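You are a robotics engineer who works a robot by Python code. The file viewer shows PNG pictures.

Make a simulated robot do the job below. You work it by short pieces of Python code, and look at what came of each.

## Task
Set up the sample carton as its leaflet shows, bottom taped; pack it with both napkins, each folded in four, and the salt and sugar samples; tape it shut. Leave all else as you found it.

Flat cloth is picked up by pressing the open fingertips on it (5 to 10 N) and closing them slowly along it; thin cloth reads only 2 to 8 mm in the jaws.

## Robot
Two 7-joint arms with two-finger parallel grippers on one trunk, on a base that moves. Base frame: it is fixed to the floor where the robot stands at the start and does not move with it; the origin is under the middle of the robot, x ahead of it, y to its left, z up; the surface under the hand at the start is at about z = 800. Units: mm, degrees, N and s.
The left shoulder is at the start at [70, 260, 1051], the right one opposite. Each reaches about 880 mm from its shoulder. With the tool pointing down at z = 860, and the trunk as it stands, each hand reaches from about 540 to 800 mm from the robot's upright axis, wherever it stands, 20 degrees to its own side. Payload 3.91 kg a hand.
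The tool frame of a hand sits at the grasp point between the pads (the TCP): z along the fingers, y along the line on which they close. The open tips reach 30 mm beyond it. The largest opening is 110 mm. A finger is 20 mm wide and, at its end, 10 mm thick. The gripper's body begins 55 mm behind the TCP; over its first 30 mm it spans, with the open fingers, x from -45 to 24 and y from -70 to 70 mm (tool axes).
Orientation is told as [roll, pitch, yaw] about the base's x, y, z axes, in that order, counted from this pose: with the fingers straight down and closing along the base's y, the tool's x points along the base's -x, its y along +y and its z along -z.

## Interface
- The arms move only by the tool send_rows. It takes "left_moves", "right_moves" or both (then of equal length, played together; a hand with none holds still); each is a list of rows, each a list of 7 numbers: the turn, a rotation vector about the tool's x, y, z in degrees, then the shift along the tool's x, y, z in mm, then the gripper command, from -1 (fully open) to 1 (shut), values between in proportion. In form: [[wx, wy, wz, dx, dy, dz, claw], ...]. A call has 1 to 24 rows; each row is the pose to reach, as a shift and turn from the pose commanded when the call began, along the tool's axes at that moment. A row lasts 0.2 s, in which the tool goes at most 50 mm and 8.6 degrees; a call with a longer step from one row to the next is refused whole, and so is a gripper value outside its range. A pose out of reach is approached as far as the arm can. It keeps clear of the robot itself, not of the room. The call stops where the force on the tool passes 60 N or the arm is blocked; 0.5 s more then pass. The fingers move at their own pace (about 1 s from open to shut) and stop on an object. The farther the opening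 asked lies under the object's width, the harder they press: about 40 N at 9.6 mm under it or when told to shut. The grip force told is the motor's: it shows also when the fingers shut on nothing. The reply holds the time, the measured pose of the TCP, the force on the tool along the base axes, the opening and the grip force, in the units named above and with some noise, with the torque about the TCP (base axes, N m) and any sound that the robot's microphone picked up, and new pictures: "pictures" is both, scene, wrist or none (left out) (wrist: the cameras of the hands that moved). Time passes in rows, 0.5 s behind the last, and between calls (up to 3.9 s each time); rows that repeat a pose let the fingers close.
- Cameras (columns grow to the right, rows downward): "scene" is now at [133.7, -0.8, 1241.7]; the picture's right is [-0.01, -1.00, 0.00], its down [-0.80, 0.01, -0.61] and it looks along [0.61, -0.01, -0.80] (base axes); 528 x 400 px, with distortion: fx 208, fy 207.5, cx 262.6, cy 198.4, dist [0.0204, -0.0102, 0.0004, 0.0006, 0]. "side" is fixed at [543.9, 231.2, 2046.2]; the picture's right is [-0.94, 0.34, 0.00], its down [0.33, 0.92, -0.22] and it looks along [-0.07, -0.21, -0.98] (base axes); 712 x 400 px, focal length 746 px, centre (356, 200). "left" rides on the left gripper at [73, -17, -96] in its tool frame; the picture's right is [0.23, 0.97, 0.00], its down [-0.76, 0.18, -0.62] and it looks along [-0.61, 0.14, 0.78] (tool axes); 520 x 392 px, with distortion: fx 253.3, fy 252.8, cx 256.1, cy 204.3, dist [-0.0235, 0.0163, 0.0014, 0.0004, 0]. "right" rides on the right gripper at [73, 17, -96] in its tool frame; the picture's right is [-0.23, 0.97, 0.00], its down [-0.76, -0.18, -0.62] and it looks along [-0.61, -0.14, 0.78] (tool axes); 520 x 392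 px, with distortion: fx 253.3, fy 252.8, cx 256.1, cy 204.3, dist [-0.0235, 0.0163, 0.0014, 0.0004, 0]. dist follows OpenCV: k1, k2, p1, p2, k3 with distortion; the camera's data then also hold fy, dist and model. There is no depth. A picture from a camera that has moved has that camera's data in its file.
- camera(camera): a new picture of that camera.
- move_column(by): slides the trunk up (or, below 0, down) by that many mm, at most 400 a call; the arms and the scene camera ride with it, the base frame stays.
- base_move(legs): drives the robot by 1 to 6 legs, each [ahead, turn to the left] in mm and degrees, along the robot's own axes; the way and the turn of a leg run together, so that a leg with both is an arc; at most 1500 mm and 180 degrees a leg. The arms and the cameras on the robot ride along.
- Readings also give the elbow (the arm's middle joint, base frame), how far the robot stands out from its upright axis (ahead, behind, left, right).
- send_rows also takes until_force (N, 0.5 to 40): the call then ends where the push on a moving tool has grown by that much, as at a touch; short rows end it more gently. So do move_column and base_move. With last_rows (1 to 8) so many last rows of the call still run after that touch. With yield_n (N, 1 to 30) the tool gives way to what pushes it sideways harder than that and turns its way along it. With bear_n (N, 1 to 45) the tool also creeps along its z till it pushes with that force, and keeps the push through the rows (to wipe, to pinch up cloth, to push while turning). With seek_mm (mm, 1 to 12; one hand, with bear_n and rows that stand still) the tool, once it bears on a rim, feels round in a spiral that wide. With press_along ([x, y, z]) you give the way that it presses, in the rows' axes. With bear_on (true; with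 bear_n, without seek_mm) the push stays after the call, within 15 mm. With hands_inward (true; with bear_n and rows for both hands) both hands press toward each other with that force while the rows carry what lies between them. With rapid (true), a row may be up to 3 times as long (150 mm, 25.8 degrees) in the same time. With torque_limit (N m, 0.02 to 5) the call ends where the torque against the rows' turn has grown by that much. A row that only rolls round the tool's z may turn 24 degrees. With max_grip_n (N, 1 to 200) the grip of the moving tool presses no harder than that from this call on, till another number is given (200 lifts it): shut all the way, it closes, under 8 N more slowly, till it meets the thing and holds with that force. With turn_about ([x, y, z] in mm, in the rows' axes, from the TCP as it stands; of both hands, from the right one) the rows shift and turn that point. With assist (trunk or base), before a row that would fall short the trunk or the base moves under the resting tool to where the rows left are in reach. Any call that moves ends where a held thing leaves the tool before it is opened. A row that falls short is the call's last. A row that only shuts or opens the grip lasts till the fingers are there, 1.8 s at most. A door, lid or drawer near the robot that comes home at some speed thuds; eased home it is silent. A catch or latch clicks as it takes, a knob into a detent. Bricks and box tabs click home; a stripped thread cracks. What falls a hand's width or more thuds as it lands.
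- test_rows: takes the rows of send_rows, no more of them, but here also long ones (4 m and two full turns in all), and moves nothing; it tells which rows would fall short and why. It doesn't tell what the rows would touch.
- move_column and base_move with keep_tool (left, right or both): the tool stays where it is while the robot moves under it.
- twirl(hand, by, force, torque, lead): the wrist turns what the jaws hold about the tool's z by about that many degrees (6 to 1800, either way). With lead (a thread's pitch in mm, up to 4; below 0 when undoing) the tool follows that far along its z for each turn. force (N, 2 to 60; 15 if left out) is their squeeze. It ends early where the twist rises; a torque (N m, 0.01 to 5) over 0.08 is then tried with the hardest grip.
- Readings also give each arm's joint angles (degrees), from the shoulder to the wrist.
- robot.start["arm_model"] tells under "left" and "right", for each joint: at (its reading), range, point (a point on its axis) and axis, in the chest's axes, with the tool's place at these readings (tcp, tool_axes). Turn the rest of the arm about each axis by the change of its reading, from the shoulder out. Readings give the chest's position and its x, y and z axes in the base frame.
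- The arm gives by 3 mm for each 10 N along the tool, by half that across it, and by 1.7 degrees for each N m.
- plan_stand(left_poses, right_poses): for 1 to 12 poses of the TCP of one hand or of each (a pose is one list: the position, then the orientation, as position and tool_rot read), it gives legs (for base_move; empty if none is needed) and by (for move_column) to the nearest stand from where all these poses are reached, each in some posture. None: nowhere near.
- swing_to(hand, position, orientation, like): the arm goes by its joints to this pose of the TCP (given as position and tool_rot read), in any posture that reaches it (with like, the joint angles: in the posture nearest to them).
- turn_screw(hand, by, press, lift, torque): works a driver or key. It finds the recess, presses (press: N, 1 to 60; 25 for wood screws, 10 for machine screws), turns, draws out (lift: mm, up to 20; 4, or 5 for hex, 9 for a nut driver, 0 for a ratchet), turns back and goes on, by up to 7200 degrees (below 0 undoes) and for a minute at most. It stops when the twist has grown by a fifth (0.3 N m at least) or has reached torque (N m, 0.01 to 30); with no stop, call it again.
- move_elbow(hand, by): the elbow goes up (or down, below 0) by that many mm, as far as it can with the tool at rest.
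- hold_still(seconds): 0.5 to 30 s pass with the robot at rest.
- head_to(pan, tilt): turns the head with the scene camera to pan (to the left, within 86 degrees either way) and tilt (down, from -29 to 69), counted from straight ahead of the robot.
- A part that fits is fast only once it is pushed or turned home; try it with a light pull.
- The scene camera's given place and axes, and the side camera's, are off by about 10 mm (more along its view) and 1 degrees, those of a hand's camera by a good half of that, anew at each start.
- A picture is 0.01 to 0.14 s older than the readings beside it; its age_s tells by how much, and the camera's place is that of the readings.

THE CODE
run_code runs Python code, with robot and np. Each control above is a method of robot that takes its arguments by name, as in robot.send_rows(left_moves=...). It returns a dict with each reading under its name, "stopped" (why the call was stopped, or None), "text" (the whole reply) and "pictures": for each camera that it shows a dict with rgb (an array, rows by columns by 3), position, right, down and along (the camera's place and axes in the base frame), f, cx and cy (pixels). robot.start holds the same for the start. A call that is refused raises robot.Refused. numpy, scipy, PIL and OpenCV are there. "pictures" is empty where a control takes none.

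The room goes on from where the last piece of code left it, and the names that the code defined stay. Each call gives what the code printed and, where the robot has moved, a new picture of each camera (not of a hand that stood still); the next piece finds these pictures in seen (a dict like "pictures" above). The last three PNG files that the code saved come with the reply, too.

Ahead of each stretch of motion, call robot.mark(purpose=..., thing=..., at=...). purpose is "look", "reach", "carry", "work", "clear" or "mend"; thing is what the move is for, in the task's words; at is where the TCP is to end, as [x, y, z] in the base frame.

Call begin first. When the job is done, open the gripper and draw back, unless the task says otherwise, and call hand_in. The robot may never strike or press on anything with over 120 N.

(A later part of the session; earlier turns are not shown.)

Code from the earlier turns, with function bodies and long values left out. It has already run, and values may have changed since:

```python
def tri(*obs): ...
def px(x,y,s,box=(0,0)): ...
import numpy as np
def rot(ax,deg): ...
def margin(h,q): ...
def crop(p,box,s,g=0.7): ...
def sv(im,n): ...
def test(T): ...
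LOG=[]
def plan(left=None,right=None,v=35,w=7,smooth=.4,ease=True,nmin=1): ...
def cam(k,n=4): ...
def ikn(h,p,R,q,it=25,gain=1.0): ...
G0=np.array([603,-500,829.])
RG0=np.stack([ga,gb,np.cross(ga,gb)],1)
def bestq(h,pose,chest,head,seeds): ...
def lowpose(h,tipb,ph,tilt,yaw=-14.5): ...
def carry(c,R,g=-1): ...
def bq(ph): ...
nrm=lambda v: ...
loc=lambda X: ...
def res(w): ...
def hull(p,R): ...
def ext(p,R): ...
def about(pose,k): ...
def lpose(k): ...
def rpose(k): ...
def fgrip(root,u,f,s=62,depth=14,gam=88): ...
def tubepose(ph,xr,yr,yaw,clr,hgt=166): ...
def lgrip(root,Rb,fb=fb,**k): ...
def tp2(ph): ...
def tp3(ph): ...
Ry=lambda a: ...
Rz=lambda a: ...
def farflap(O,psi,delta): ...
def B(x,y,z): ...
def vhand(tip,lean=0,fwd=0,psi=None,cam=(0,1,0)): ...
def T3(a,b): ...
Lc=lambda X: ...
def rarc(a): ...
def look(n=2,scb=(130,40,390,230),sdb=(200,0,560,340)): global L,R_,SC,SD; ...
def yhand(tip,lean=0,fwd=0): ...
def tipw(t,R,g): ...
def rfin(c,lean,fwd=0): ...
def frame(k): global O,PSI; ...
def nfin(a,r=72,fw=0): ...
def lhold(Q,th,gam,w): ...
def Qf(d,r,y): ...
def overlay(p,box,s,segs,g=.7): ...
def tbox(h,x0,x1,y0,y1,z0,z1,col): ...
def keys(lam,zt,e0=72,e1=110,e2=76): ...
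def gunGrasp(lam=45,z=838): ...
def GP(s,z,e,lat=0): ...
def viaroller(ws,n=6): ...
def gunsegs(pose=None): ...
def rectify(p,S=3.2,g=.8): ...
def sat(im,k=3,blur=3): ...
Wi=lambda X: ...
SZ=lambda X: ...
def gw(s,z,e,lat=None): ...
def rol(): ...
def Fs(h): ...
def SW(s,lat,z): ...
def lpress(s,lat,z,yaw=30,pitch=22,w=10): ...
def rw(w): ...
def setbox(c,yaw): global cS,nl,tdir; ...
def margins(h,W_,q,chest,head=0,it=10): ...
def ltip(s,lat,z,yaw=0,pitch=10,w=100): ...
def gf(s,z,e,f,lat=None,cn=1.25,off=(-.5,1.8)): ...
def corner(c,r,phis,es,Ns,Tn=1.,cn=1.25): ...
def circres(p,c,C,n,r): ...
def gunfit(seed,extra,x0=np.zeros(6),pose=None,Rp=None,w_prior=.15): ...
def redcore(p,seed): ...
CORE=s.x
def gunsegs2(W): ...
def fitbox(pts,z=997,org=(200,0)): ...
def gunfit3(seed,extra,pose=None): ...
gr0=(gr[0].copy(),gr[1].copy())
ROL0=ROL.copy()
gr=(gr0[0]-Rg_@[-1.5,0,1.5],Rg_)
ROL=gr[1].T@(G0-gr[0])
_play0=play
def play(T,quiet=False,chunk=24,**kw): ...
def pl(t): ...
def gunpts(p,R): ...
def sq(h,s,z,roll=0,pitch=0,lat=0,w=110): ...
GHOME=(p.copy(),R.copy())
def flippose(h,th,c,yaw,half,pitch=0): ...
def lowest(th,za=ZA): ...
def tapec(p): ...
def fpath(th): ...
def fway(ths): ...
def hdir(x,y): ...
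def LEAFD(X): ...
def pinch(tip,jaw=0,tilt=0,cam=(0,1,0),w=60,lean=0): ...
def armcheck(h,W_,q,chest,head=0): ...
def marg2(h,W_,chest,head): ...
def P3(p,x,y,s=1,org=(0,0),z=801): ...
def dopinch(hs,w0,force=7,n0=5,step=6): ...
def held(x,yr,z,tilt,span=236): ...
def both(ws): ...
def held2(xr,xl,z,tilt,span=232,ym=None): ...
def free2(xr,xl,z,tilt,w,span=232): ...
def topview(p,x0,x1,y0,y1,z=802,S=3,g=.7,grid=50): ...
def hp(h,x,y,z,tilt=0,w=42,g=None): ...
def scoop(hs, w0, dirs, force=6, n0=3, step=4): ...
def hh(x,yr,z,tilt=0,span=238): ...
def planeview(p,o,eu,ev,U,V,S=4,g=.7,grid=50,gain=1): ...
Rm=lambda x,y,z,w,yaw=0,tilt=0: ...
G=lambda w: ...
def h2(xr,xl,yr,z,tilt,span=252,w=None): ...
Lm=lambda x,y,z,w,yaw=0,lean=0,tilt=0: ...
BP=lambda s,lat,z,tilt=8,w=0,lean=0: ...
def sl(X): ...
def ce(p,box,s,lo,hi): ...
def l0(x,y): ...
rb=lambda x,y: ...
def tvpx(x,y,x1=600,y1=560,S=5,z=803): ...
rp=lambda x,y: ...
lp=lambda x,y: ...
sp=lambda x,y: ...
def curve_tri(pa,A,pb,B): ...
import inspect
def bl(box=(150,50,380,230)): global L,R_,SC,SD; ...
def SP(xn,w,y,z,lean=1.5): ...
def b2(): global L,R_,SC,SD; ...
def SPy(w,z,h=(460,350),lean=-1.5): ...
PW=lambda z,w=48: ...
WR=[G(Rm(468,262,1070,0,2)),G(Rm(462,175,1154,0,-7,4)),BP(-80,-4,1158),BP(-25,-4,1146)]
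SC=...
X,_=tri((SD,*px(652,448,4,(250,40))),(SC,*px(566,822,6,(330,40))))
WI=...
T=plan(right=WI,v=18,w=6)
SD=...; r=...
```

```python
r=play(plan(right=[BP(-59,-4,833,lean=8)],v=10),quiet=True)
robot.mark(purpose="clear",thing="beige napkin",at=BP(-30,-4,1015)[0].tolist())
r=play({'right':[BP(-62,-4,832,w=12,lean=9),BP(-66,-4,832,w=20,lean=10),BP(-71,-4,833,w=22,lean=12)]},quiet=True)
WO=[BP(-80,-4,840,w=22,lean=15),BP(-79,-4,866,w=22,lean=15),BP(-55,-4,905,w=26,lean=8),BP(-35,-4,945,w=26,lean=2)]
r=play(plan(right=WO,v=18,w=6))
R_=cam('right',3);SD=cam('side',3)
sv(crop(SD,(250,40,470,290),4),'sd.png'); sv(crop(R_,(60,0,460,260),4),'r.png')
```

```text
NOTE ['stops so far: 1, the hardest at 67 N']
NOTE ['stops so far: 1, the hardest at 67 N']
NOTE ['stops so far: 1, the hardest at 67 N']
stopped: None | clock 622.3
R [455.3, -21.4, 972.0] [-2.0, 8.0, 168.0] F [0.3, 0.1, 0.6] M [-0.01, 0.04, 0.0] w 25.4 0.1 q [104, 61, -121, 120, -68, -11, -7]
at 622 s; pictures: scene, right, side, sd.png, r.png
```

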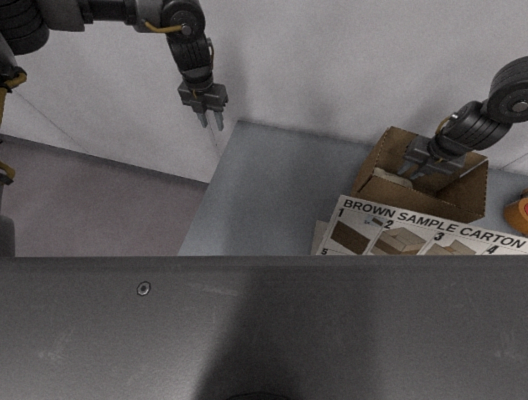

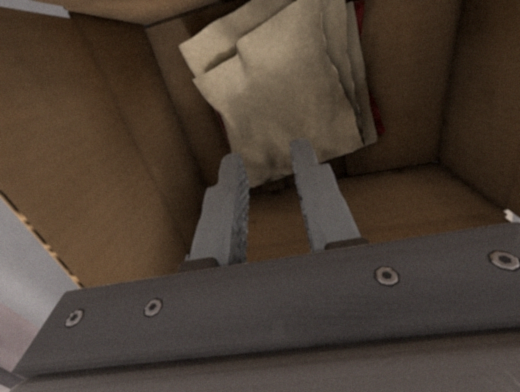

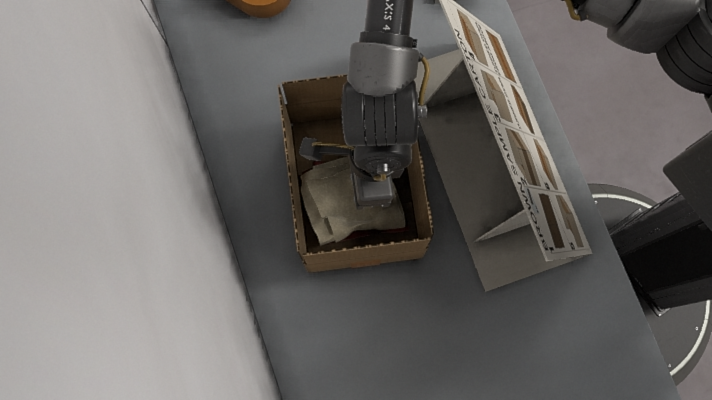

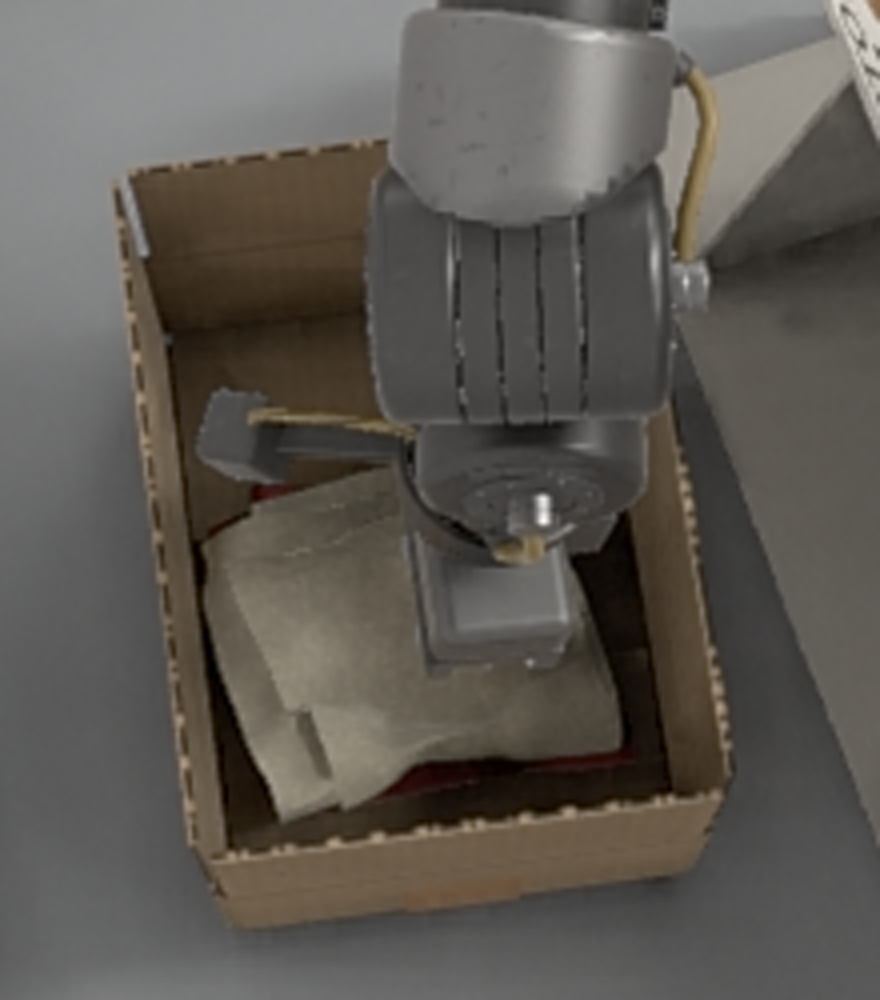

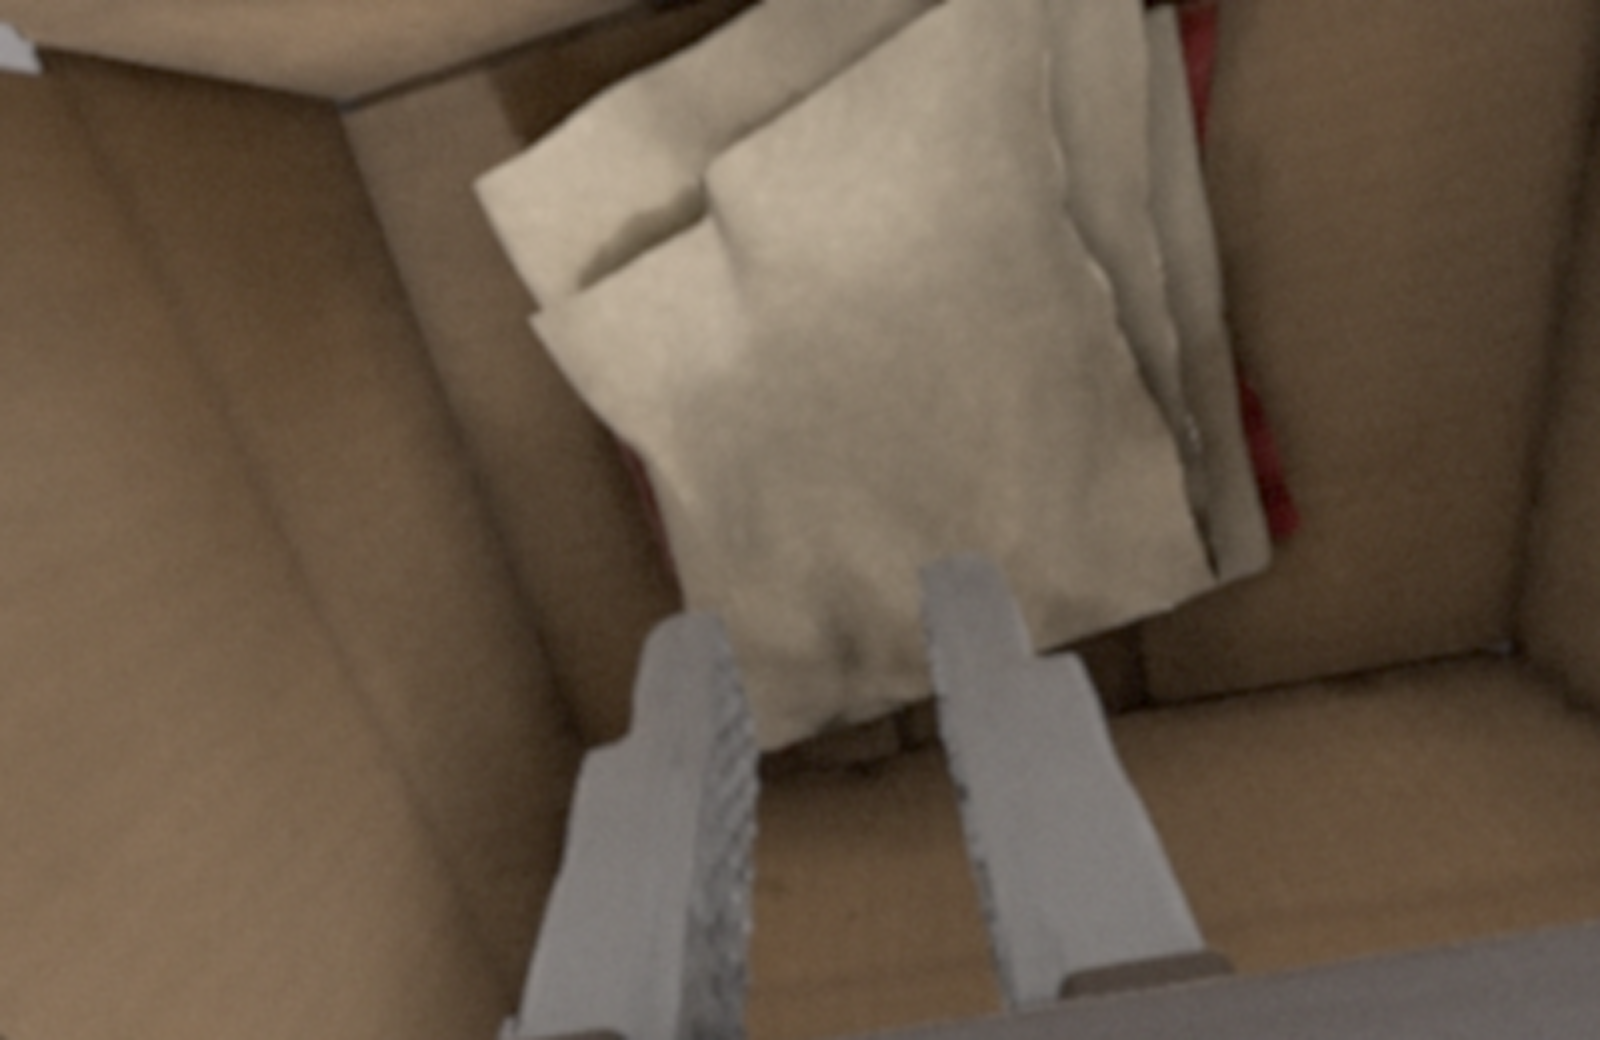

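```python
import re
def gv(t,k):
    m=re.search('^'+re.escape(k)+r': (.*)$',t,re.M); return m.group(1) if m else None
for i,t in enumerate(LOG):
    if 55<=i<=140:
        print(i,gv(t,'clock'),'ch',gv(t,'chest position'),gv(t,'robot x, y, heading'),'R',gv(t,'right_position'),gv(t,'right_tool_rot'),gv(t,'right_gripper_width'),[round(x) for x in eval(gv(t,'right_joint angles'))],'L',gv(t,'left_position'),[round(x) for x in eval(gv(t,'left_joint angles'))])
```

```text
[57, 42, -103, 78, 8, 61, 54]
100 309.9 ch [0.2, -0.2, 1278.8] [2.2, -6.1, -0.0] R [394.9, -503.1, 841.4] [-0.6, 41.8, -171.1] 21.8 [64, 83, -126, 111, 14, -20, -99] L [482.7, 151.4, 915.8] [57, 42, -103, 78, 8, 61, 54]
101 310.9 ch [0.1, -0.1, 1278.8] [2.1, -6.1, -0.0] R [394.7, -503.2, 839.9] [-0.6, 40.7, -171.1] 49.8 [64, 83, -125, 111, 12, -20, -98] L [482.6, 151.5, 915.9] [57, 42, -103, 78, 8, 61, 54]
102 316.3 ch [0.1, 0.0, 1277.1] [2.1, -6.1, -0.0] R [431.3, -213.7, 915.2] [65.2, -88.6, 16.8] 108.3 [44, 58, -93, 95, 11, 46, 50] L [482.7, 151.7, 915.9] [57, 42, -103, 78, 8, 60, 54]
103 318.2 ch [-0.0, -0.1, 1277.2] [2.2, -6.1, -0.0] R [433.1, -188.1, 918.4] [112.3, -89.8, -30.4] 108.5 [44, 56, -93, 97, 10, 43, 49] L [481.1, 135.3, 918.8] [57, 42, -102, 80, 7, 58, 54]
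104 319.1 ch [-0.2, 0.0, 1277.2] [2.1, -6.1, -0.0] R [433.8, -188.1, 918.5] [59.9, -89.8, 22.0] 108.5 [44, 56, -93, 97, 10, 43, 49] L [481.8, 135.2, 918.8] [57, 41, -102, 80, 7, 58, 54]
105 322.1 ch [0.4, -0.1, 1279.1] [2.1, -6.1, -0.0] R [431.1, -194.9, 980.6] [-89.6, -45.2, 170.4] 108.5 [52, 62, -98, 107, 13, 37, 9] L [484.0, 127.6, 981.0] [67, 44, -111, 89, 16, 53, 18]
106 327.4 ch [0.4, -0.2, 1279.5] [2.2, -6.1, -0.0] R [421.8, -214.6, 886.4] [-118.3, 89.8, 139.5] 108.3 [49, 54, -114, 91, 34, 43, -124] L [488.7, 105.2, 887.3] [60, 28, -125, 63, 47, 61, -99]
107 328.7 ch [-0.8, 0.5, 1279.6] [2.1, -6.1, -0.0] R [421.5, -214.1, 881.3] [-164.4, 89.6, 93.4] 108.3 [48, 53, -113, 90, 35, 44, -123] L [488.5, 105.7, 880.5] [58, 28, -124, 60, 47, 62, -99]
108 333.4 ch [0.3, -0.4, 1279.3] [2.1, -6.1, -0.0] R [445.9, -149.9, 1134.6] [8.0, 0.3, -105.2] 49.3 [128, 19, -117, 125, -62, 15, -62] L [465.8, 185.3, 1135.3] [131, 25, -125, 124, -56, 15, -100]
109 342.4 ch [-81.1, 258.3, 1279.3] [-82.9, 258.6, 15.6] R [388.3, 234.6, 1134.3] [8.0, 0.4, -89.5] 49.3 [128, 19, -117, 125, -62, 15, -62] L [317.3, 563.0, 1135.2] [131, 25, -125, 124, -56, 15, -101]
110 345.2 ch [-81.2, 257.8, 1279.6] [-83.0, 258.6, 15.5] R [368.4, 240.3, 833.8] [0.0, -0.1, -90.2] 43.4 [86, 14, -126, 106, -55, -13, -76] L [370.4, 466.4, 834.1] [87, 4, -127, 88, -53, -2, -111]
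111 367.7 ch [-82.8, 258.2, 1279.5] [-83.0, 258.6, 15.5] R [368.3, 241.1, 831.4] [0.4, 0.0, -90.1] 1.9 [86, 14, -126, 105, -55, -14, -76] L [369.7, 466.7, 831.1] [87, 4, -127, 87, -53, -2, -112]
112 371.0 ch [-81.2, 258.2, 1276.5] [-83.0, 258.6, 15.5] R [509.7, 287.4, 935.9] [9.6, 0.2, -89.9] 1.9 [98, 10, -123, 88, -59, -1, -86] L [508.7, 523.5, 936.9] [96, 5, -122, 69, -55, 8, -128]
113 374.9 ch [-81.5, 258.7, 1278.7] [-83.0, 258.6, 15.5] R [350.1, 298.0, 837.0] [25.4, 0.2, -89.9] 1.9 [84, -7, -131, 109, -72, -37, -44] L [353.3, 531.2, 837.3] [82, 23, -124, 109, -43, -42, -119]
114 377.0 ch [-81.5, 258.9, 1279.9] [-83.0, 258.6, 15.5] R [329.4, 298.6, 839.7] [6.5, 0.1, -89.8] 35.8 [85, 2, -125, 107, -61, -20, -61] L [332.6, 531.5, 839.1] [85, 19, -122, 103, -55, -19, -114]
115 379.1 ch [-81.2, 258.8, 1279.9] [-83.0, 258.6, 15.5] R [454.3, 295.0, 832.1] [-2.0, 0.0, -89.8] 42.9 [86, 7, -125, 80, -55, 4, -90] L [451.7, 535.0, 833.1] [84, 4, -124, 62, -57, 10, -134]
116 382.1 ch [-82.3, 258.0, 1279.9] [-83.0, 258.6, 15.5] R [434.6, 295.0, 831.5] [-1.8, 0.2, -89.9] 8.8 [85, 8, -124, 84, -55, 1, -87] L [432.8, 533.0, 831.3] [84, 7, -123, 68, -57, 7, -131]
117 382.6 ch [-81.6, 258.3, 1279.7] [-83.0, 258.6, 15.5] R [434.5, 295.0, 831.6] [-1.9, 0.1, -89.9] 8.6 [85, 8, -124, 84, -55, 1, -87] L [432.8, 533.5, 831.5] [84, 7, -123, 68, -58, 7, -131]
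118 385.3 ch [-81.4, 258.5, 1279.8] [-83.0, 258.6, 15.5] R [352.1, 280.3, 959.8] [0.1, -0.2, -89.9] 8.6 [99, 11, -115, 116, -66, -2, -62] L [352.2, 518.8, 960.1] [98, 17, -114, 105, -68, 2, -109]
119 388.7 ch [-81.3, 258.7, 1281.8] [-83.0, 258.6, 15.5] R [445.8, 279.9, 834.9] [-15.0, -0.2, -89.8] 8.6 [84, 8, -124, 72, -57, 20, -98] L [452.2, 519.2, 834.3] [79, -13, -142, 30, -65, 43, -144]
120 389.5 ch [-81.3, 258.7, 1281.8] [-83.0, 258.6, 15.5] R [453.1, 279.2, 839.7] [-14.5, -0.1, -89.9] 25.6 [85, 8, -124, 71, -57, 20, -98] L [460.1, 519.4, 839.1] [79, -14, -144, 29, -64, 45, -144]
121 391.4 ch [-81.3, 258.1, 1283.3] [-83.0, 258.6, 15.5] R [440.5, 274.6, 958.1] [-0.2, 0.0, -90.0] 44.0 [99, 14, -118, 99, -64, 5, -80] L [444.6, 535.6, 967.4] [95, 11, -112, 78, -71, 9, -128]
122 393.3 ch [-81.9, 258.8, 1283.3] [-83.0, 258.6, 15.5] R [417.5, 272.8, 837.8] [0.1, -0.1, -90.0] 55.0 [85, 11, -122, 92, -57, -6, -84] L [439.1, 631.4, 993.0] [99, 21, -114, 78, -72, 12, -138]
123 395.9 ch [-81.6, 258.9, 1283.3] [-83.0, 258.6, 15.5] R [396.7, 272.8, 832.7] [0.1, -0.5, -90.0] 99.4 [84, 11, -122, 95, -58, -9, -81] L [439.8, 631.4, 992.5] [99, 21, -114, 78, -71, 12, -138]
124 399.2 ch [-81.4, 258.7, 1281.5] [-83.0, 258.6, 15.5] R [394.5, 396.6, 897.5] [-0.3, -0.3, 179.6] 44.5 [85, -3, -108, 80, -71, -2, 9] L [440.0, 631.3, 992.5] [99, 21, -114, 78, -72, 12, -138]
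125 400.1 ch [-81.2, 258.8, 1281.5] [-83.0, 258.6, 15.5] R [394.7, 395.0, 837.8] [-0.2, -0.2, 178.3] 52.3 [79, -4, -112, 73, -67, -4, 6] L [440.1, 631.4, 992.5] [99, 21, -114, 78, -72, 12, -138]
126 411.3 ch [-82.1, 258.6, 1281.5] [-83.0, 258.6, 15.5] R [395.0, 395.6, 831.8] [-0.4, 0.0, 178.6] 7.8 [78, -4, -112, 72, -66, -5, 5] L [439.4, 631.2, 992.8] [99, 21, -114, 78, -72, 12, -138]
127 414.0 ch [-81.3, 258.7, 1283.0] [-83.0, 258.6, 15.5] R [397.7, 385.0, 1003.0] [0.1, -0.1, 176.7] 7.7 [101, -1, -110, 91, -70, 11, 21] L [440.1, 631.2, 992.5] [99, 21, -114, 78, -72, 12, -138]
128 417.7 ch [-81.3, 258.6, 1283.0] [-83.0, 258.6, 15.5] R [536.6, 384.5, 901.7] [0.2, -0.4, -170.4] 7.7 [89, -11, -130, 45, -59, 27, -21] L [440.0, 631.2, 992.5] [99, 21, -114, 78, -72, 12, -138]
129 418.4 ch [-81.4, 258.8, 1283.0] [-83.0, 258.6, 15.5] R [541.0, 384.4, 906.9] [0.2, -0.4, -170.3] 29.6 [89, -11, -131, 43, -59, 28, -22] L [440.0, 631.3, 992.5] [99, 21, -114, 78, -72, 12, -138]
130 421.4 ch [-81.0, 258.4, 1282.4] [-83.0, 258.6, 15.5] R [401.0, 299.5, 892.4] [-0.1, 0.0, -90.2] 47.7 [96, 6, -128, 99, -53, 0, -73] L [399.8, 545.9, 907.4] [89, 16, -113, 87, -67, 0, -124]
131 422.4 ch [-81.1, 258.4, 1285.5] [-83.0, 258.6, 15.5] R [399.7, 297.5, 834.8] [-0.5, -0.2, -99.2] 47.7 [86, 6, -126, 92, -54, -4, -70] L [399.8, 546.1, 907.5] [89, 16, -112, 87, -68, 0, -125]
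132 425.5 ch [-82.4, 258.6, 1285.5] [-83.0, 258.6, 15.5] R [420.5, 294.7, 831.5] [-0.2, -0.1, -99.3] 8.3 [86, 7, -126, 88, -53, -3, -74] L [398.9, 546.2, 908.0] [89, 16, -112, 87, -68, 0, -125]
133 427.5 ch [-81.4, 258.6, 1283.9] [-83.0, 258.6, 15.5] R [412.8, 244.1, 849.9] [0.0, 0.0, -90.0] 8.3 [88, 15, -124, 99, -56, -7, -83] L [391.5, 473.2, 849.3] [81, 7, -112, 81, -67, -5, -110]
134 428.4 ch [-81.4, 258.7, 1283.9] [-83.0, 258.6, 15.5] R [412.8, 244.3, 849.9] [0.0, 0.0, -90.0] 8.3 [88, 15, -124, 99, -56, -7, -83] L [389.1, 479.5, 834.7] [80, 8, -113, 80, -64, -6, -117]
135 431.5 ch [-81.9, 258.3, 1283.9] [-83.0, 258.6, 15.5] R [412.5, 244.0, 850.1] [0.0, 0.0, -90.0] 8.3 [88, 15, -124, 99, -56, -7, -83] L [410.2, 481.0, 831.1] [80, 6, -114, 73, -63, -3, -121]
136 435.2 ch [-81.3, 258.7, 1284.0] [-83.0, 258.6, 15.5] R [305.8, 282.1, 1115.6] [0.0, 0.0, -90.0] 8.3 [117, 12, -102, 128, -68, 17, -48] L [304.0, 534.3, 1115.3] [118, 24, -108, 121, -71, 18, -100]
137 440.9 ch [-81.1, 258.6, 1282.5] [-83.0, 258.6, 15.5] R [470.8, 282.4, 944.6] [0.0, 0.0, -90.0] 8.3 [98, 12, -120, 91, -62, 7, -86] L [469.5, 535.1, 944.0] [96, 6, -123, 71, -61, 16, -129]
138 444.1 ch [-81.4, 258.9, 1282.7] [-83.0, 258.6, 15.5] R [334.6, 278.2, 838.2] [19.9, -0.1, -90.0] 8.3 [84, -3, -130, 112, -69, -35, -47] L [341.1, 531.2, 837.6] [83, 21, -125, 109, -47, -36, -115]
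139 445.2 ch [-81.7, 258.8, 1282.7] [-83.0, 258.6, 15.5] R [323.9, 278.1, 846.1] [19.0, -0.3, -90.0] 32.3 [85, -3, -129, 115, -70, -34, -44] L [330.0, 531.3, 845.5] [84, 22, -125, 111, -49, -36, -113]
140 448.6 ch [-81.4, 258.4, 1283.7] [-83.0, 258.6, 15.5] R [440.9, 139.3, 1087.4] [-0.2, 0.2, -179.8] 50.2 [116, 36, -115, 118, -72, 14, 5] L [392.6, 537.9, 877.7] [84, 16, -109, 85, -69, -5, -36]
at 622 s; pictures: none, as the robot has not moved
```

```python
def ri(s): return [round(x) for x in eval(s)] if s else None
for i,t in enumerate(LOG):
    if 42<=i<=100:
        print(i,gv(t,'clock'),'z',ri(gv(t,'chest position'))[2],ri(gv(t,'robot x, y, heading')),'R',ri(gv(t,'right_position')),ri(gv(t,'right_tool_rot')),gv(t,'right_gripper_width'),ri(gv(t,'right_joint angles')),'L',ri(gv(t,'left_position')),ri(gv(t,'left_tool_rot')),ri(gv(t,'left_joint angles')))
```

```text
93, 70, -108, 109, -33, 38, 53] L [572, 71, 1101] [-89, -48, -2] [70, 40, -88, 89, -4, 42, 111]
53 153.1 z 1279 [2, -6, 0] R [462, -290, 1060] [0, -58, 90] 109.1 [93, 70, -108, 109, -33, 39, 53] L [560, 76, 1100] [-89, -26, -2] [68, 41, -84, 92, -8, 41, 131]
54 154.7 z 1279 [2, -6, 0] R [462, -290, 1060] [0, -58, 90] 109.1 [93, 70, -108, 109, -33, 38, 53] L [574, 77, 1034] [-89, -23, -5] [64, 36, -86, 79, -9, 50, 126]
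55 156.6 z 1279 [2, -6, 0] R [462, -290, 1060] [0, -58, 90] 109.1 [93, 70, -108, 109, -33, 39, 53] L [575, 76, 1021] [-89, -23, -5] [63, 35, -87, 76, -9, 52, 125]
56 160.5 z 1280 [2, -6, 0] R [457, -249, 1088] [-38, -16, -170] 55.2 [112, 49, -122, 105, -49, 46, -29] L [569, 83, 1044] [-88, -50, -7] [67, 37, -91, 81, -4, 50, 103]
57 164.3 z 1279 [2, -6, 0] R [449, -172, 1098] [0, 18, -95] 0.0 [123, 35, -124, 125, -46, 13, -85] L [560, 91, 1057] [-82, -77, -13] [71, 39, -98, 84, 3, 50, 81]
58 169.1 z 1278 [2, -6, 0] R [453, -86, 1068] [0, 7, -95] 0.0 [119, 13, -121, 117, -50, 13, -73] L [563, 92, 1055] [-84, -73, -12] [71, 39, -97, 83, 2, 51, 84]
59 172.4 z 1279 [2, -6, 0] R [414, 196, 1091] [-1, 20, -95] 0.0 [116, -17, -110, 90, -43, 16, -59] L [568, 90, 1054] [-86, -70, -10] [70, 38, -96, 82, 1, 51, 87]
60 180.2 z 1278 [2, -6, 0] R [430, 51, 1033] [0, 0, -94] 0.0 [116, -12, -120, 100, -51, 19, -63] L [570, 90, 1054] [-85, -70, -9] [70, 38, -95, 82, 1, 50, 87]
61 183.1 z 1278 [2, -6, 0] R [500, 125, 1092] [0, 8, -95] 0.0 [118, -17, -119, 78, -49, 32, -73] L [576, 90, 1051] [-87, -63, -8] [69, 37, -93, 80, -1, 52, 93]
62 190.7 z 1278 [2, -6, 0] R [461, 46, 1030] [0, 0, -95] 0.0 [115, -12, -122, 95, -51, 21, -68] L [575, 90, 1051] [-87, -62, -9] [69, 37, -94, 80, -2, 53, 93]
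63 193.9 z 1279 [2, -6, 0] R [460, 66, 978] [0, 0, -95] 0.0 [105, -15, -120, 88, -57, 16, -71] L [576, 92, 1051] [-88, -63, -9] [69, 37, -94, 79, -1, 54, 93]
64 197.9 z 1280 [2, -6, 0] R [498, -117, 1111] [-14, 0, 175] 109.8 [111, 26, -104, 110, -65, 17, 2] L [561, 93, 1056] [-85, -77, -11] [70, 39, -96, 84, 2, 51, 80]
65 206.4 z 1279 [2, -6, 0] R [428, -10, 1029] [0, 0, 175] 109.8 [105, 0, -106, 108, -70, 9, 22] L [561, 93, 1056] [-84, -77, -12] [70, 39, -96, 83, 2, 52, 80]
66 209.0 z 1278 [2, -6, 0] R [427, -10, 1028] [0, 0, 175] 109.6 [105, 0, -106, 108, -70, 9, 22] L [503, 99, 1039] [89, -41, 176] [73, 44, -110, 96, 16, 42, 20]
67 211.6 z 1280 [2, -6, 0] R [340, 15, 1101] [0, -4, 168] 109.8 [114, -2, -97, 120, -67, 19, 47] L [540, 100, 1038] [89, -41, 170] [73, 38, -108, 82, 14, 56, 23]
68 214.7 z 1279 [2, -6, 0] R [430, -3, 1032] [0, 0, 168] 109.6 [107, -1, -109, 107, -66, 11, 29] L [540, 101, 1038] [89, -41, 170] [73, 38, -108, 83, 14, 55, 23]
69 219.0 z 1279 [2, -6, 0] R [430, -4, 1032] [0, 0, 168] 109.6 [108, -1, -109, 107, -66, 11, 29] L [494, 127, 1020] [3, -76, -105] [79, 45, -109, 95, -7, 47, 58]
70 220.1 z 1279 [2, -6, 0] R [428, -4, 1031] [0, 0, 168] 109.8 [107, -1, -109, 107, -66, 11, 30] L [495, 127, 1015] [1, -77, -104] [78, 45, -108, 94, -6, 48, 58]
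71 224.6 z 1279 [2, -6, 0] R [387, -503, 933] [0, 45, -172] 57.8 [79, 97, -124, 124, -1, -22, -100] L [495, 126, 1015] [0, -76, -103] [78, 45, -109, 94, -7, 48, 58]
72 226.8 z 1280 [2, -6, 0] R [399, -503, 838] [0, 45, -171] 41.4 [58, 82, -123, 109, 21, -19, -102] L [495, 126, 1015] [0, -76, -103] [78, 45, -109, 94, -7, 48, 58]
73 227.6 z 1280 [2, -6, 0] R [398, -504, 838] [0, 45, -171] 21.8 [58, 82, -123, 109, 21, -19, -102] L [495, 126, 1015] [0, -76, -103] [78, 45, -109, 94, -7, 48, 58]
74 229.4 z 1280 [2, -6, 0] R [414, -497, 948] [0, 44, -170] 21.8 [69, 94, -108, 123, -7, -22, -95] L [495, 126, 1015] [0, -76, -103] [78, 45, -109, 94, -7, 48, 58]
75 233.9 z 1278 [2, -6, 0] R [477, 15, 1224] [-48, -33, -159] 21.8 [105, 13, -94, 78, -60, 65, -8] L [495, 126, 1015] [0, -76, -103] [78, 45, -109, 94, -6, 48, 58]
76 236.0 z 1278 [2, -6, 0] R [477, 45, 1198] [-48, -33, -159] 21.8 [102, 10, -94, 75, -58, 62, -8] L [495, 126, 1015] [0, -76, -103] [78, 45, -109, 94, -6, 48, 58]
77 239.3 z 1278 [2, -6, 0] R [476, 33, 1183] [-50, -32, -158] 21.8 [100, 12, -93, 78, -57, 61, -9] L [495, 126, 1015] [0, -77, -103] [78, 45, -109, 94, -6, 48, 58]
78 241.8 z 1278 [2, -6, 0] R [478, 44, 1217] [-24, -42, -174] 21.8 [116, -4, -115, 63, -64, 82, -8] L [495, 126, 1015] [0, -76, -103] [78, 45, -109, 94, -6, 48, 58]
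79 254.0 z 1278 [2, -6, 0] R [424, -242, 1172] [-58, -28, -154] 21.8 [110, 48, -112, 98, -62, 73, -36] L [495, 126, 1015] [0, -76, -103] [78, 45, -109, 94, -6, 48, 58]
80 257.3 z 1278 [2, -6, 0] R [420, -280, 1140] [-62, -25, -152] 21.8 [110, 50, -120, 96, -63, 75, -50] L [496, 127, 1015] [0, -76, -103] [78, 45, -109, 94, -7, 48, 58]
81 258.6 z 1279 [2, -6, 0] R [418, -276, 1137] [-62, -26, -152] 21.8 [109, 50, -119, 96, -62, 75, -48] L [495, 124, 1015] [1, -77, -104] [77, 45, -108, 93, -6, 49, 58]
82 259.8 z 1278 [2, -6, 0] R [418, -276, 1119] [-62, -26, -152] 21.8 [107, 50, -120, 96, -62, 74, -49] L [496, 125, 1015] [0, -77, -104] [77, 45, -108, 93, -6, 49, 58]
83 261.3 z 1278 [2, -6, 0] R [420, -276, 1099] [-62, -26, -152] 21.8 [105, 49, -121, 94, -60, 73, -51] L [496, 125, 1015] [0, -77, -104] [77, 45, -108, 93, -6, 49, 58]
84 263.4 z 1278 [2, -6, 0] R [432, -205, 1143] [-37, -39, -166] 21.8 [110, 36, -114, 96, -69, 66, -27] L [495, 125, 1015] [0, -77, -104] [77, 45, -108, 93, -6, 49, 58]
85 267.3 z 1278 [2, -6, 0] R [429, -226, 1208] [-35, -40, -167] 21.8 [121, 34, -120, 95, -74, 75, -31] L [496, 125, 1015] [0, -78, -104] [77, 45, -108, 93, -6, 49, 58]
86 271.3 z 1278 [2, -6, 0] R [455, -90, 1253] [-25, -42, -174] 21.8 [123, 15, -116, 84, -66, 81, -12] L [482, 98, 965] [-1, -80, -102] [70, 41, -108, 90, -2, 46, 55]
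87 276.3 z 1278 [2, -6, 0] R [490, 94, 1155] [-9, -45, 174] 21.8 [112, -16, -129, 53, -38, 89, 16] L [387, 47, 1024] [0, -56, -78] [81, 43, -108, 135, -16, -23, 79]
88 277.9 z 1278 [2, -6, 0] R [487, 77, 1155] [-12, -45, 176] 21.8 [112, -11, -126, 59, -40, 84, 15] L [387, 48, 1023] [0, -56, -77] [81, 43, -108, 135, -16, -23, 79]
89 280.0 z 1278 [2, -6, 0] R [487, 78, 1196] [-12, -44, 176] 21.8 [116, -11, -126, 58, -40, 89, 16] L [387, 48, 1023] [0, -56, -78] [81, 43, -108, 135, -16, -23, 79]
90 281.8 z 1278 [2, -6, 0] R [480, 49, 1219] [-15, -44, 178] 21.8 [119, -5, -122, 66, -42, 86, 15] L [386, 46, 1023] [0, -56, -78] [81, 43, -108, 135, -16, -23, 79]
91 284.8 z 1278 [2, -6, 0] R [439, -135, 1213] [-31, -41, -171] 21.8 [123, 27, -122, 97, -43, 74, 3] L [386, 46, 1024] [0, -56, -78] [81, 43, -108, 135, -16, -23, 79]
92 287.7 z 1279 [2, -6, 0] R [399, -312, 1172] [-58, -28, -156] 21.8 [120, 53, -128, 99, -67, 77, -50] L [386, 47, 1024] [0, -56, -78] [81, 43, -108, 135, -16, -23, 78]
93 292.0 z 1279 [2, -6, 0] R [390, -351, 1090] [-67, -22, -152] 28.5 [111, 53, -137, 92, -65, 80, -71] L [385, 45, 1023] [0, -56, -78] [81, 43, -108, 135, -16, -23, 78]
94 294.3 z 1278 [2, -6, 0] R [389, -353, 1092] [-70, -9, -146] 21.9 [111, 54, -138, 92, -65, 81, -86] L [386, 46, 1023] [0, -56, -78] [81, 43, -108, 135, -16, -23, 79]
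95 298.1 z 1278 [2, -6, 0] R [419, -324, 1127] [-64, -28, -146] 21.8 [116, 38, -146, 86, -72, 89, -80] L [387, 46, 1023] [0, -56, -78] [81, 43, -108, 135, -16, -23, 78]
96 299.2 z 1278 [2, -6, 0] R [423, -315, 1127] [-63, -29, -147] 21.8 [115, 38, -143, 86, -73, 88, -78] L [387, 47, 1023] [0, -56, -78] [81, 43, -108, 135, -16, -23, 78]
97 301.4 z 1278 [2, -6, 0] R [424, -311, 1088] [-62, -29, -147] 21.8 [108, 39, -138, 85, -72, 83, -75] L [386, 46, 1023] [0, -56, -78] [81, 43, -108, 135, -16, -23, 78]
98 303.3 z 1278 [2, -6, 0] R [432, -256, 1126] [-43, -41, -158] 21.8 [114, 33, -130, 90, -71, 76, -48] L [386, 46, 1023] [0, -56, -78] [81, 43, -108, 135, -16, -23, 79]
99 308.0 z 1279 [2, -6, 0] R [396, -503, 853] [-1, 40, -172] 21.8 [67, 85, -125, 113, 8, -20, -97] L [483, 151, 916] [22, -90, -120] [57, 42, -103, 78, 8, 61, 54]
100 309.9 z 1279 [2, -6, 0] R [395, -503, 841] [-1, 42, -171] 21.8 [64, 83, -126, 111, 14, -20, -99] L [483, 151, 916] [21, -90, -119] [57, 42, -103, 78, 8, 61, 54]
at 622 s; pictures: none, as the robot has not moved
```

```python
import os,glob
print(G0,RG0,CORE,[round(x,1) for x in GHOME[0]])
print(sorted(glob.glob('pics/*'))[:5],len(glob.glob('pics/*')))
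gr_s,ROL_s=gr,ROL
gr=gr0; ROL=ROL0
from PIL import Image,ImageDraw
im=Image.new('RGB',(1500,900),'white'); d=ImageDraw.Draw(im)
S=2.0; X=lambda s,z:(750+s*S,860-(z-800)*S)
d.line([X(-370,800),X(370,800)],fill='black'); d.rectangle([X(-133.5,904),X(133.5,800)],outline='brown')
for (s,z,e),col in [((-148,855,112),'red'),((0,918,90),'green'),((146,850,66),'blue'),((146,850,86),'orange')]:
    p,R,_=gw(s,z,e); M=R@gr[1].T; W=lambda Y:p+M@(np.array(Y,float)-gr[0])
    for pts,c in gunsegs2(W): d.line([X(SZ(q)[0],q[2]) for q in pts],fill=col)
    hb=[W([x,y,830]) for x,y in((295,-530),(430,-530),(430,-495),(295,-495),(295,-530))]; d.line([X(SZ(q)[0],q[2]) for q in hb],fill=col)
    print((s,z,e),'lowest',gunpts(p,R)[:,2].min().round(),'tcp',SZ(p))
im.save('a.png')
```

```text
[ 603. -500.  829.] [[-0.9  0.3  0. ]
 [ 0.3  0.9  0. ]
 [ 0.   0.  -1. ]] [ 493.1 -458.9  851.5   35.7] [np.float64(394.9), np.float64(-503.1), np.float64(841.4)]
['pics/000_left.json', 'pics/000_left.png', 'pics/000_right.json', 'pics/000_right.png', 'pics/000_scene.json'] 4412
(-148, 855, 112) lowest 842.0 tcp [-155.3    9.3 1060.4]
(0, 918, 90) lowest 905.0 tcp [  70.2    9.3 1111.2]
(146, 850, 66) lowest 837.0 tcp [288.7   9.3 997.9]
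(146, 850, 86) lowest 837.0 tcp [ 229.5    9.3 1037.8]
at 622 s; pictures: a.png
```

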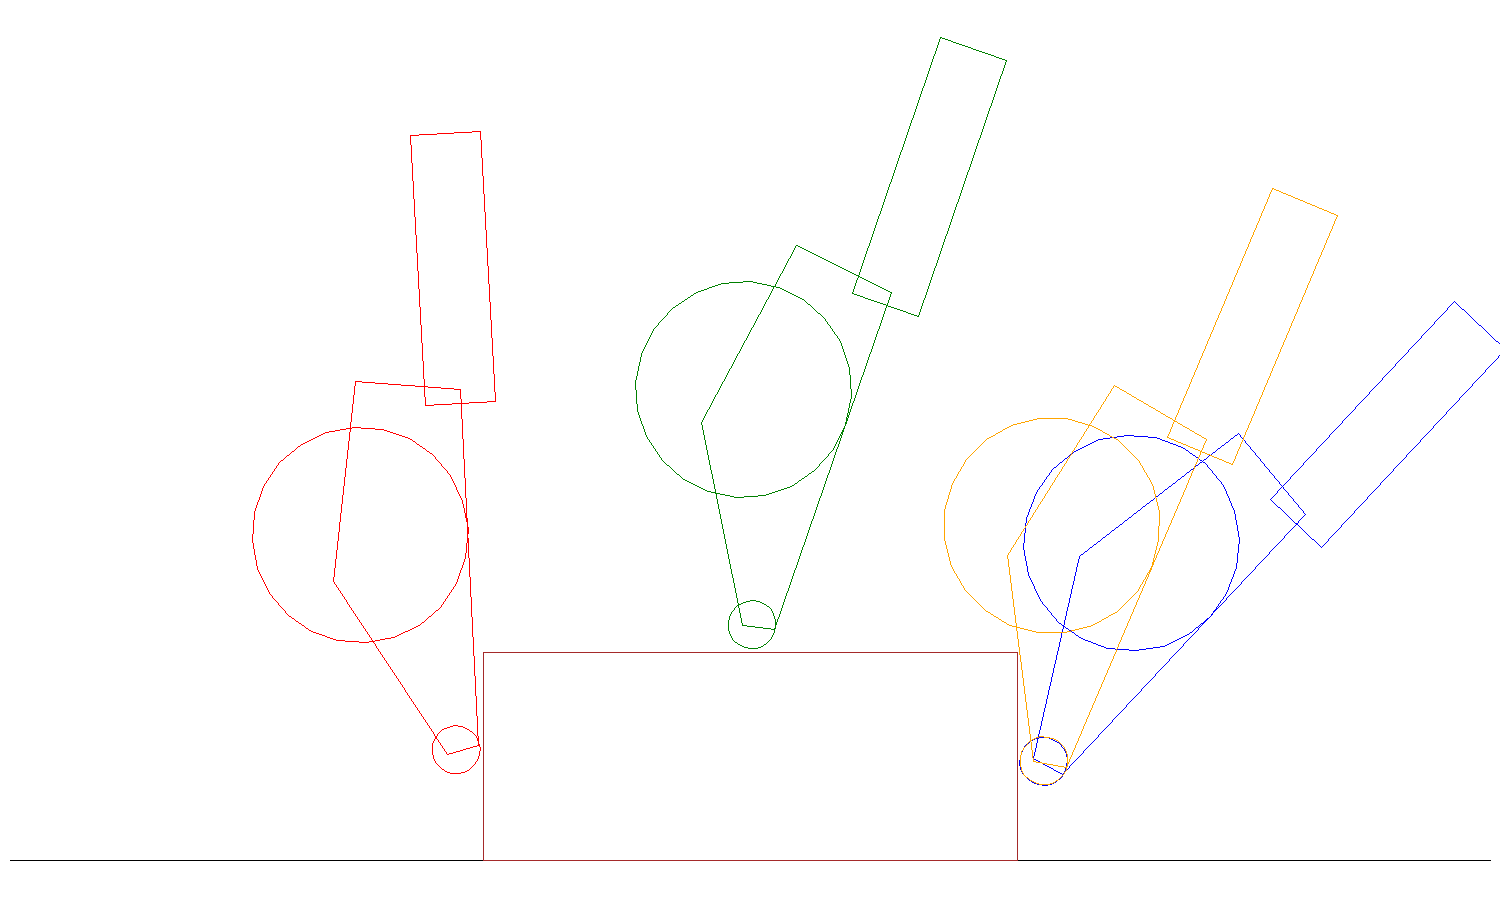

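View /workdir/runs/start0/leaf.png

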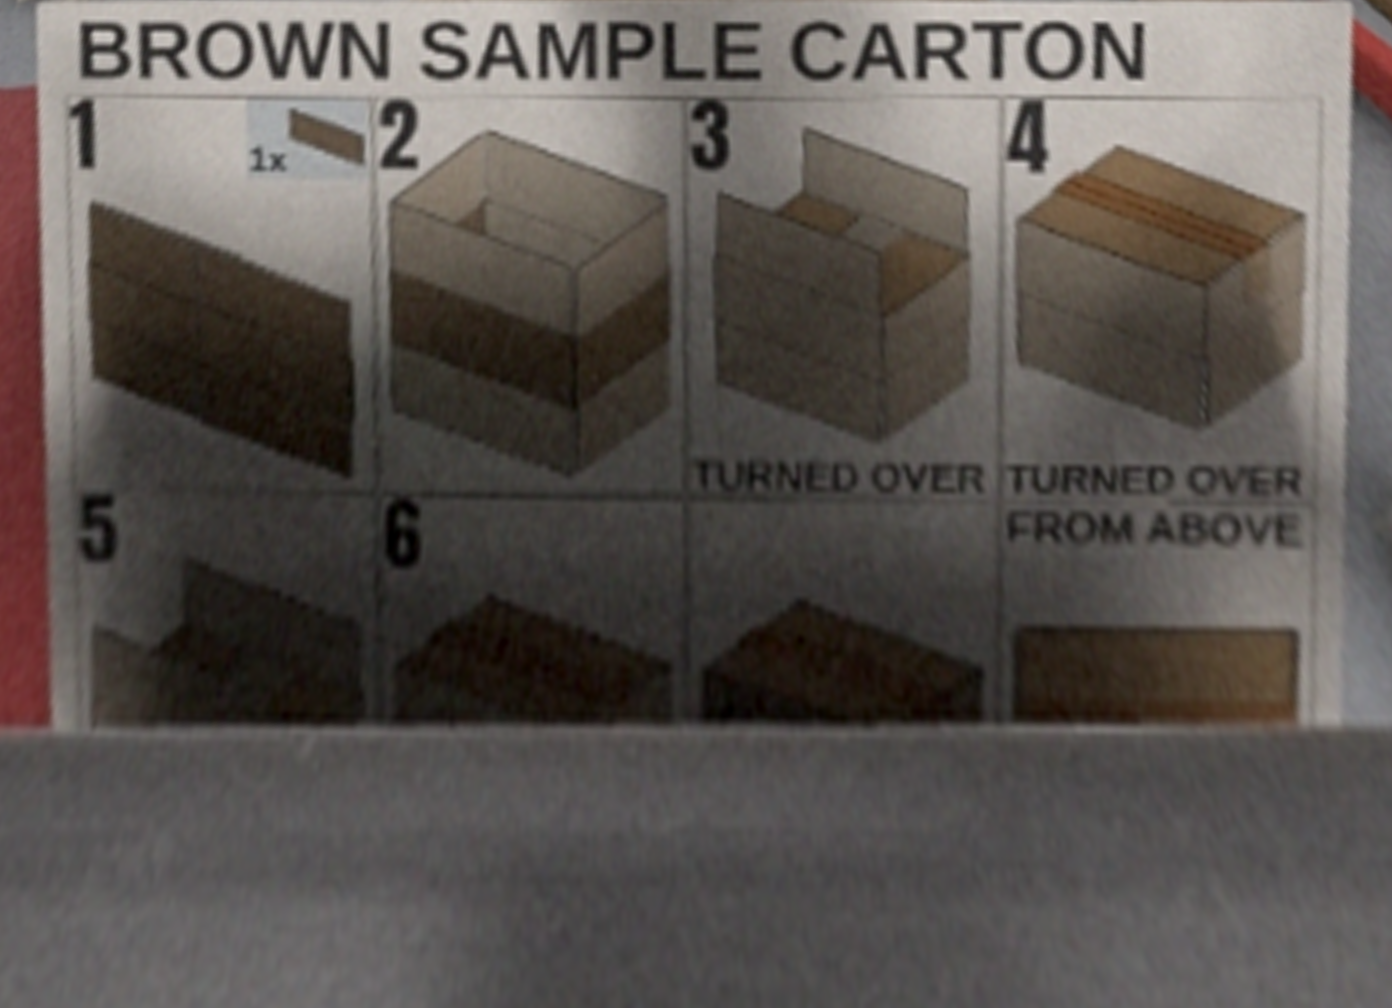

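```python
CH0=np.array([0,0,1279.])
seeds=[np.array(x,float) for x in ([64,83,-126,111,14,-20,-99],[79,97,-124,124,-1,-22,-100],[105,60,-120,120,-68,-11,-7],[90,110,-120,125,-40,-20,-40],[60,120,-100,125,-40,-30,-60],[20,100,-90,120,-60,-30,0])]
for name,c,yaw in (('sugar',(161,-351),-9),('sugar',(161,-351),171),('salt',(228,-462),47),('salt',(228,-462),-133)):
    for bx in (0,-80,-160):
        out=[]
        for z in (810,900):
            m,q=bestq('right',Rm(c[0],c[1],z,70,yaw),CH0+[bx,0,0],0,seeds); out.append((round(m),q.round().astype(int).tolist()))
        print(name,yaw,bx,out)
```

```text
sugar -9 0 [(-16, [73, 63, -144, 141, -35, -52, -28]), (-75, [-63, 130, -16, 141, -4, -21, -40])]
sugar -9 -80 [(6, [67, 61, -115, 138, -64, -40, -11]), (-39, [103, 59, -144, 141, -54, -20, -12])]
sugar -9 -160 [(17, [72, 58, -112, 127, -65, -29, -17]), (5, [96, 58, -123, 139, -68, -19, -4])]
sugar 171 0 [(-16, [73, 63, -144, 141, -35, -52, 152]), (-75, [-63, 130, -16, 141, -4, -21, 140])]
sugar 171 -80 [(4, [68, 61, -116, 138, -64, -40, 168]), (-39, [103, 59, -144, 141, -54, -20, 168])]
sugar 171 -160 [(9, [72, 58, -111, 127, -65, -29, 163]), (-10, [108, 54, -144, 138, -52, -19, 169])]
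salt 47 0 [(15, [34, 84, -78, 129, -56, -30, -103]), (4, [-32, 107, -13, 140, -47, -22, -92])]
salt 47 -80 [(23, [60, 76, -96, 119, -61, -22, -100]), (11, [90, 80, -112, 130, -73, -14, -89])]
salt 47 -160 [(22, [72, 67, -103, 106, -62, -15, -101]), (14, [95, 70, -116, 116, -70, -8, -93])]
salt -133 0 [(15, [34, 84, -78, 129, -56, -30, 77]), (4, [-32, 107, -13, 140, -46, -22, 88])]
salt -133 -80 [(22, [60, 76, -96, 119, -62, -22, 80]), (11, [90, 80, -112, 130, -73, -14, 91])]
salt -133 -160 [(21, [71, 67, -103, 106, -63, -15, 79]), (14, [95, 70, -116, 116, -70, -8, 87])]
at 622 s; pictures: none, as the robot has not moved
```

```python
def bq(h,pose,chest,seeds,head=0):
    Rc=rot([0,0,1],head); best=(-999,None)
    for q in seeds:
        q,e=ikn(h,Rc.T@(pose[0]-chest),Rc.T@pose[1],q,it=20); m=margin(h,q) if e<1 else -e
        if m>best[0]: best=(m,q)
    return best
for bx in (0,-40):
  for tl in (-15,-25,-35):
    out=[]
    for (x,y,z) in ((161,-351,812),(185,-355,860),(260,-350,930),(340,-300,1030)):
        m,q=bq('right',Rm(x,y,z,70,-9,tl),CH0+[bx,0,0],seeds[:4]); out.append((round(m),q.round().astype(int).tolist()))
    print('sugar',bx,tl,out)
  for tl in (0,-15,-25):
    out=[]
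    for (x,y,z) in ((228,-462,812),(240,-450,870),(290,-400,940),(350,-310,1030)):
        m,q=bq('right',Rm(x,y,z,70,47,tl),CH0+[bx,0,0],seeds[:4]); out.append((round(m),q.round().astype(int).tolist()))
    print('salt',bx,tl,out)
  for tl in (0,-15,-25):
    out=[]
    for (s,lat,z,ln) in ((88,33,818,8),(88,-33,818,-8),(80,0,1040,0)):
        m,q=bq('right',pinch(SW(s,lat,z),jaw=78,tilt=tl,cam=(1,0,0),lean=-ln),CH0+[bx,0,0],seeds[:4]); out.append((round(m),q.round().astype(int).tolist()))
    print('box',bx,tl,out)
```

```text
sugar 0 -15 [(5, [64, 63, -116, 139, -66, -29, -11]), (-9, [93, 58, -144, 141, -54, -20, -11]), (-1, [113, 53, -144, 141, -57, -2, -5]), (10, [119, 47, -124, 134, -68, 22, 2])]
sugar 0 -25 [(12, [66, 61, -116, 132, -67, -15, -15]), (7, [80, 62, -121, 137, -69, -7, -10]), (11, [101, 57, -126, 133, -70, 11, -9]), (15, [117, 44, -125, 126, -69, 32, -5])]
sugar 0 -35 [(17, [69, 58, -118, 124, -67, -1, -19]), (15, [81, 59, -122, 128, -69, 6, -15]), (13, [99, 53, -128, 125, -71, 22, -15]), (15, [115, 41, -129, 117, -69, 42, -12])]
salt 0 0 [(15, [35, 84, -79, 129, -56, -30, -102]), (6, [64, 86, -95, 138, -69, -24, -90]), (-11, [119, 67, -144, 141, -64, -11, -72]), (-10, [133, 41, -144, 141, -52, 6, -51])]
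salt 0 -15 [(12, [75, 68, -121, 128, -72, -29, -77]), (8, [93, 65, -132, 136, -75, -21, -67]), (3, [110, 52, -136, 141, -74, -6, -55]), (7, [122, 35, -129, 137, -69, 16, -44])]
salt 0 -25 [(10, [81, 55, -133, 125, -74, -23, -65]), (8, [94, 53, -139, 133, -76, -15, -58]), (8, [108, 41, -139, 136, -74, 1, -51]), (13, [121, 26, -132, 131, -70, 23, -46])]
box 0 0 [(20, [84, 17, -118, 105, -64, -21, -82]), (21, [83, 18, -117, 106, -63, -6, -82]), (22, [117, 18, -117, 121, -62, 13, -67])]
box 0 -15 [(15, [88, 2, -128, 95, -69, -9, -72]), (17, [87, 3, -126, 97, -67, 4, -76]), (20, [121, 3, -124, 113, -64, 24, -66])]
box 0 -25 [(11, [88, -7, -133, 87, -73, 0, -71]), (13, [87, -6, -131, 89, -71, 12, -76]), (17, [121, -6, -128, 107, -67, 31, -68])]
sugar -40 -15 [(10, [69, 61, -116, 134, -66, -23, -13]), (5, [83, 62, -121, 139, -68, -15, -8]), (10, [102, 57, -124, 134, -70, 3, -8]), (16, [119, 44, -125, 125, -68, 24, -4])]
sugar -40 -25 [(17, [71, 59, -117, 127, -67, -9, -17]), (13, [83, 59, -121, 131, -69, -1, -13]), (14, [102, 54, -126, 125, -70, 15, -14]), (15, [117, 40, -128, 116, -69, 35, -11])]
sugar -40 -35 [(17, [73, 55, -120, 119, -67, 4, -21]), (15, [84, 55, -124, 122, -69, 11, -19]), (14, [100, 49, -129, 116, -70, 26, -20]), (14, [115, 36, -132, 107, -70, 45, -19])]
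salt -40 0 [(19, [50, 80, -89, 125, -60, -26, -100]), (12, [76, 81, -105, 132, -69, -21, -89]), (7, [107, 68, -124, 137, -73, -9, -71]), (8, [121, 47, -124, 136, -68, 7, -53])]
salt -40 -15 [(13, [79, 64, -122, 122, -71, -24, -79]), (10, [95, 62, -131, 130, -74, -16, -71]), (11, [110, 50, -134, 133, -73, -2, -60]), (15, [122, 33, -130, 128, -69, 18, -52])]
salt -40 -25 [(10, [83, 52, -132, 119, -74, -18, -69]), (9, [96, 50, -137, 126, -75, -10, -63]), (9, [108, 40, -138, 128, -74, 5, -57]), (13, [121, 24, -134, 121, -71, 26, -54])]
box -40 0 [(21, [83, 17, -116, 96, -63, -17, -90]), (22, [83, 17, -116, 97, -62, -2, -89]), (22, [116, 17, -118, 112, -62, 16, -75])]
box -40 -15 [(15, [87, 2, -127, 86, -69, -6, -81]), (17, [87, 2, -127, 88, -67, 8, -84]), (18, [119, 2, -126, 104, -66, 26, -75])]
box -40 -25 [(10, [87, -8, -133, 76, -74, 3, -81]), (12, [87, -7, -133, 79, -72, 16, -85]), (14, [119, -7, -131, 97, -70, 32, -77])]
at 622 s; pictures: none, as the robot has not moved
```

```python
hd=15.5; b0=np.array([-83,258.6,0.])
RF=lambda f,l,z:b0+Rz(hd)@np.array([f,l,0.])+[0,0,z]
WR=[BP(-33,-4,1040,w=40),Rm(*RF(450,-320,1105),56,hd-12,0),Rm(*RF(450,-200,1115),70,hd-5,-10)]
WL=[Lm(*RF(560,160,1050),30,hd+5),Lm(*RF(510,180,1105),10,hd+40),Lm(*RF(480,190,1115),0,hd+70)]
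T=plan(left=WL,right=WR,v=34,w=8)
r=test(T)
if 'every row' in r['text']:
    robot.mark(purpose="clear",thing="carton",at=WR[-1][0].tolist())
    r=play(T)
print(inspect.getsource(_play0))
```

```text
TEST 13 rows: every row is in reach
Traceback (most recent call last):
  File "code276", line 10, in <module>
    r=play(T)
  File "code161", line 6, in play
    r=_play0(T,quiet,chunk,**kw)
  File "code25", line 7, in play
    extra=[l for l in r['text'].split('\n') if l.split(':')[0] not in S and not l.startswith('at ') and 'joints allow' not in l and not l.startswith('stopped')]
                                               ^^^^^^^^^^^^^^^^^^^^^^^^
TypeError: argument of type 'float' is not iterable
at 625 s; pictures: scene, right, left, side
```

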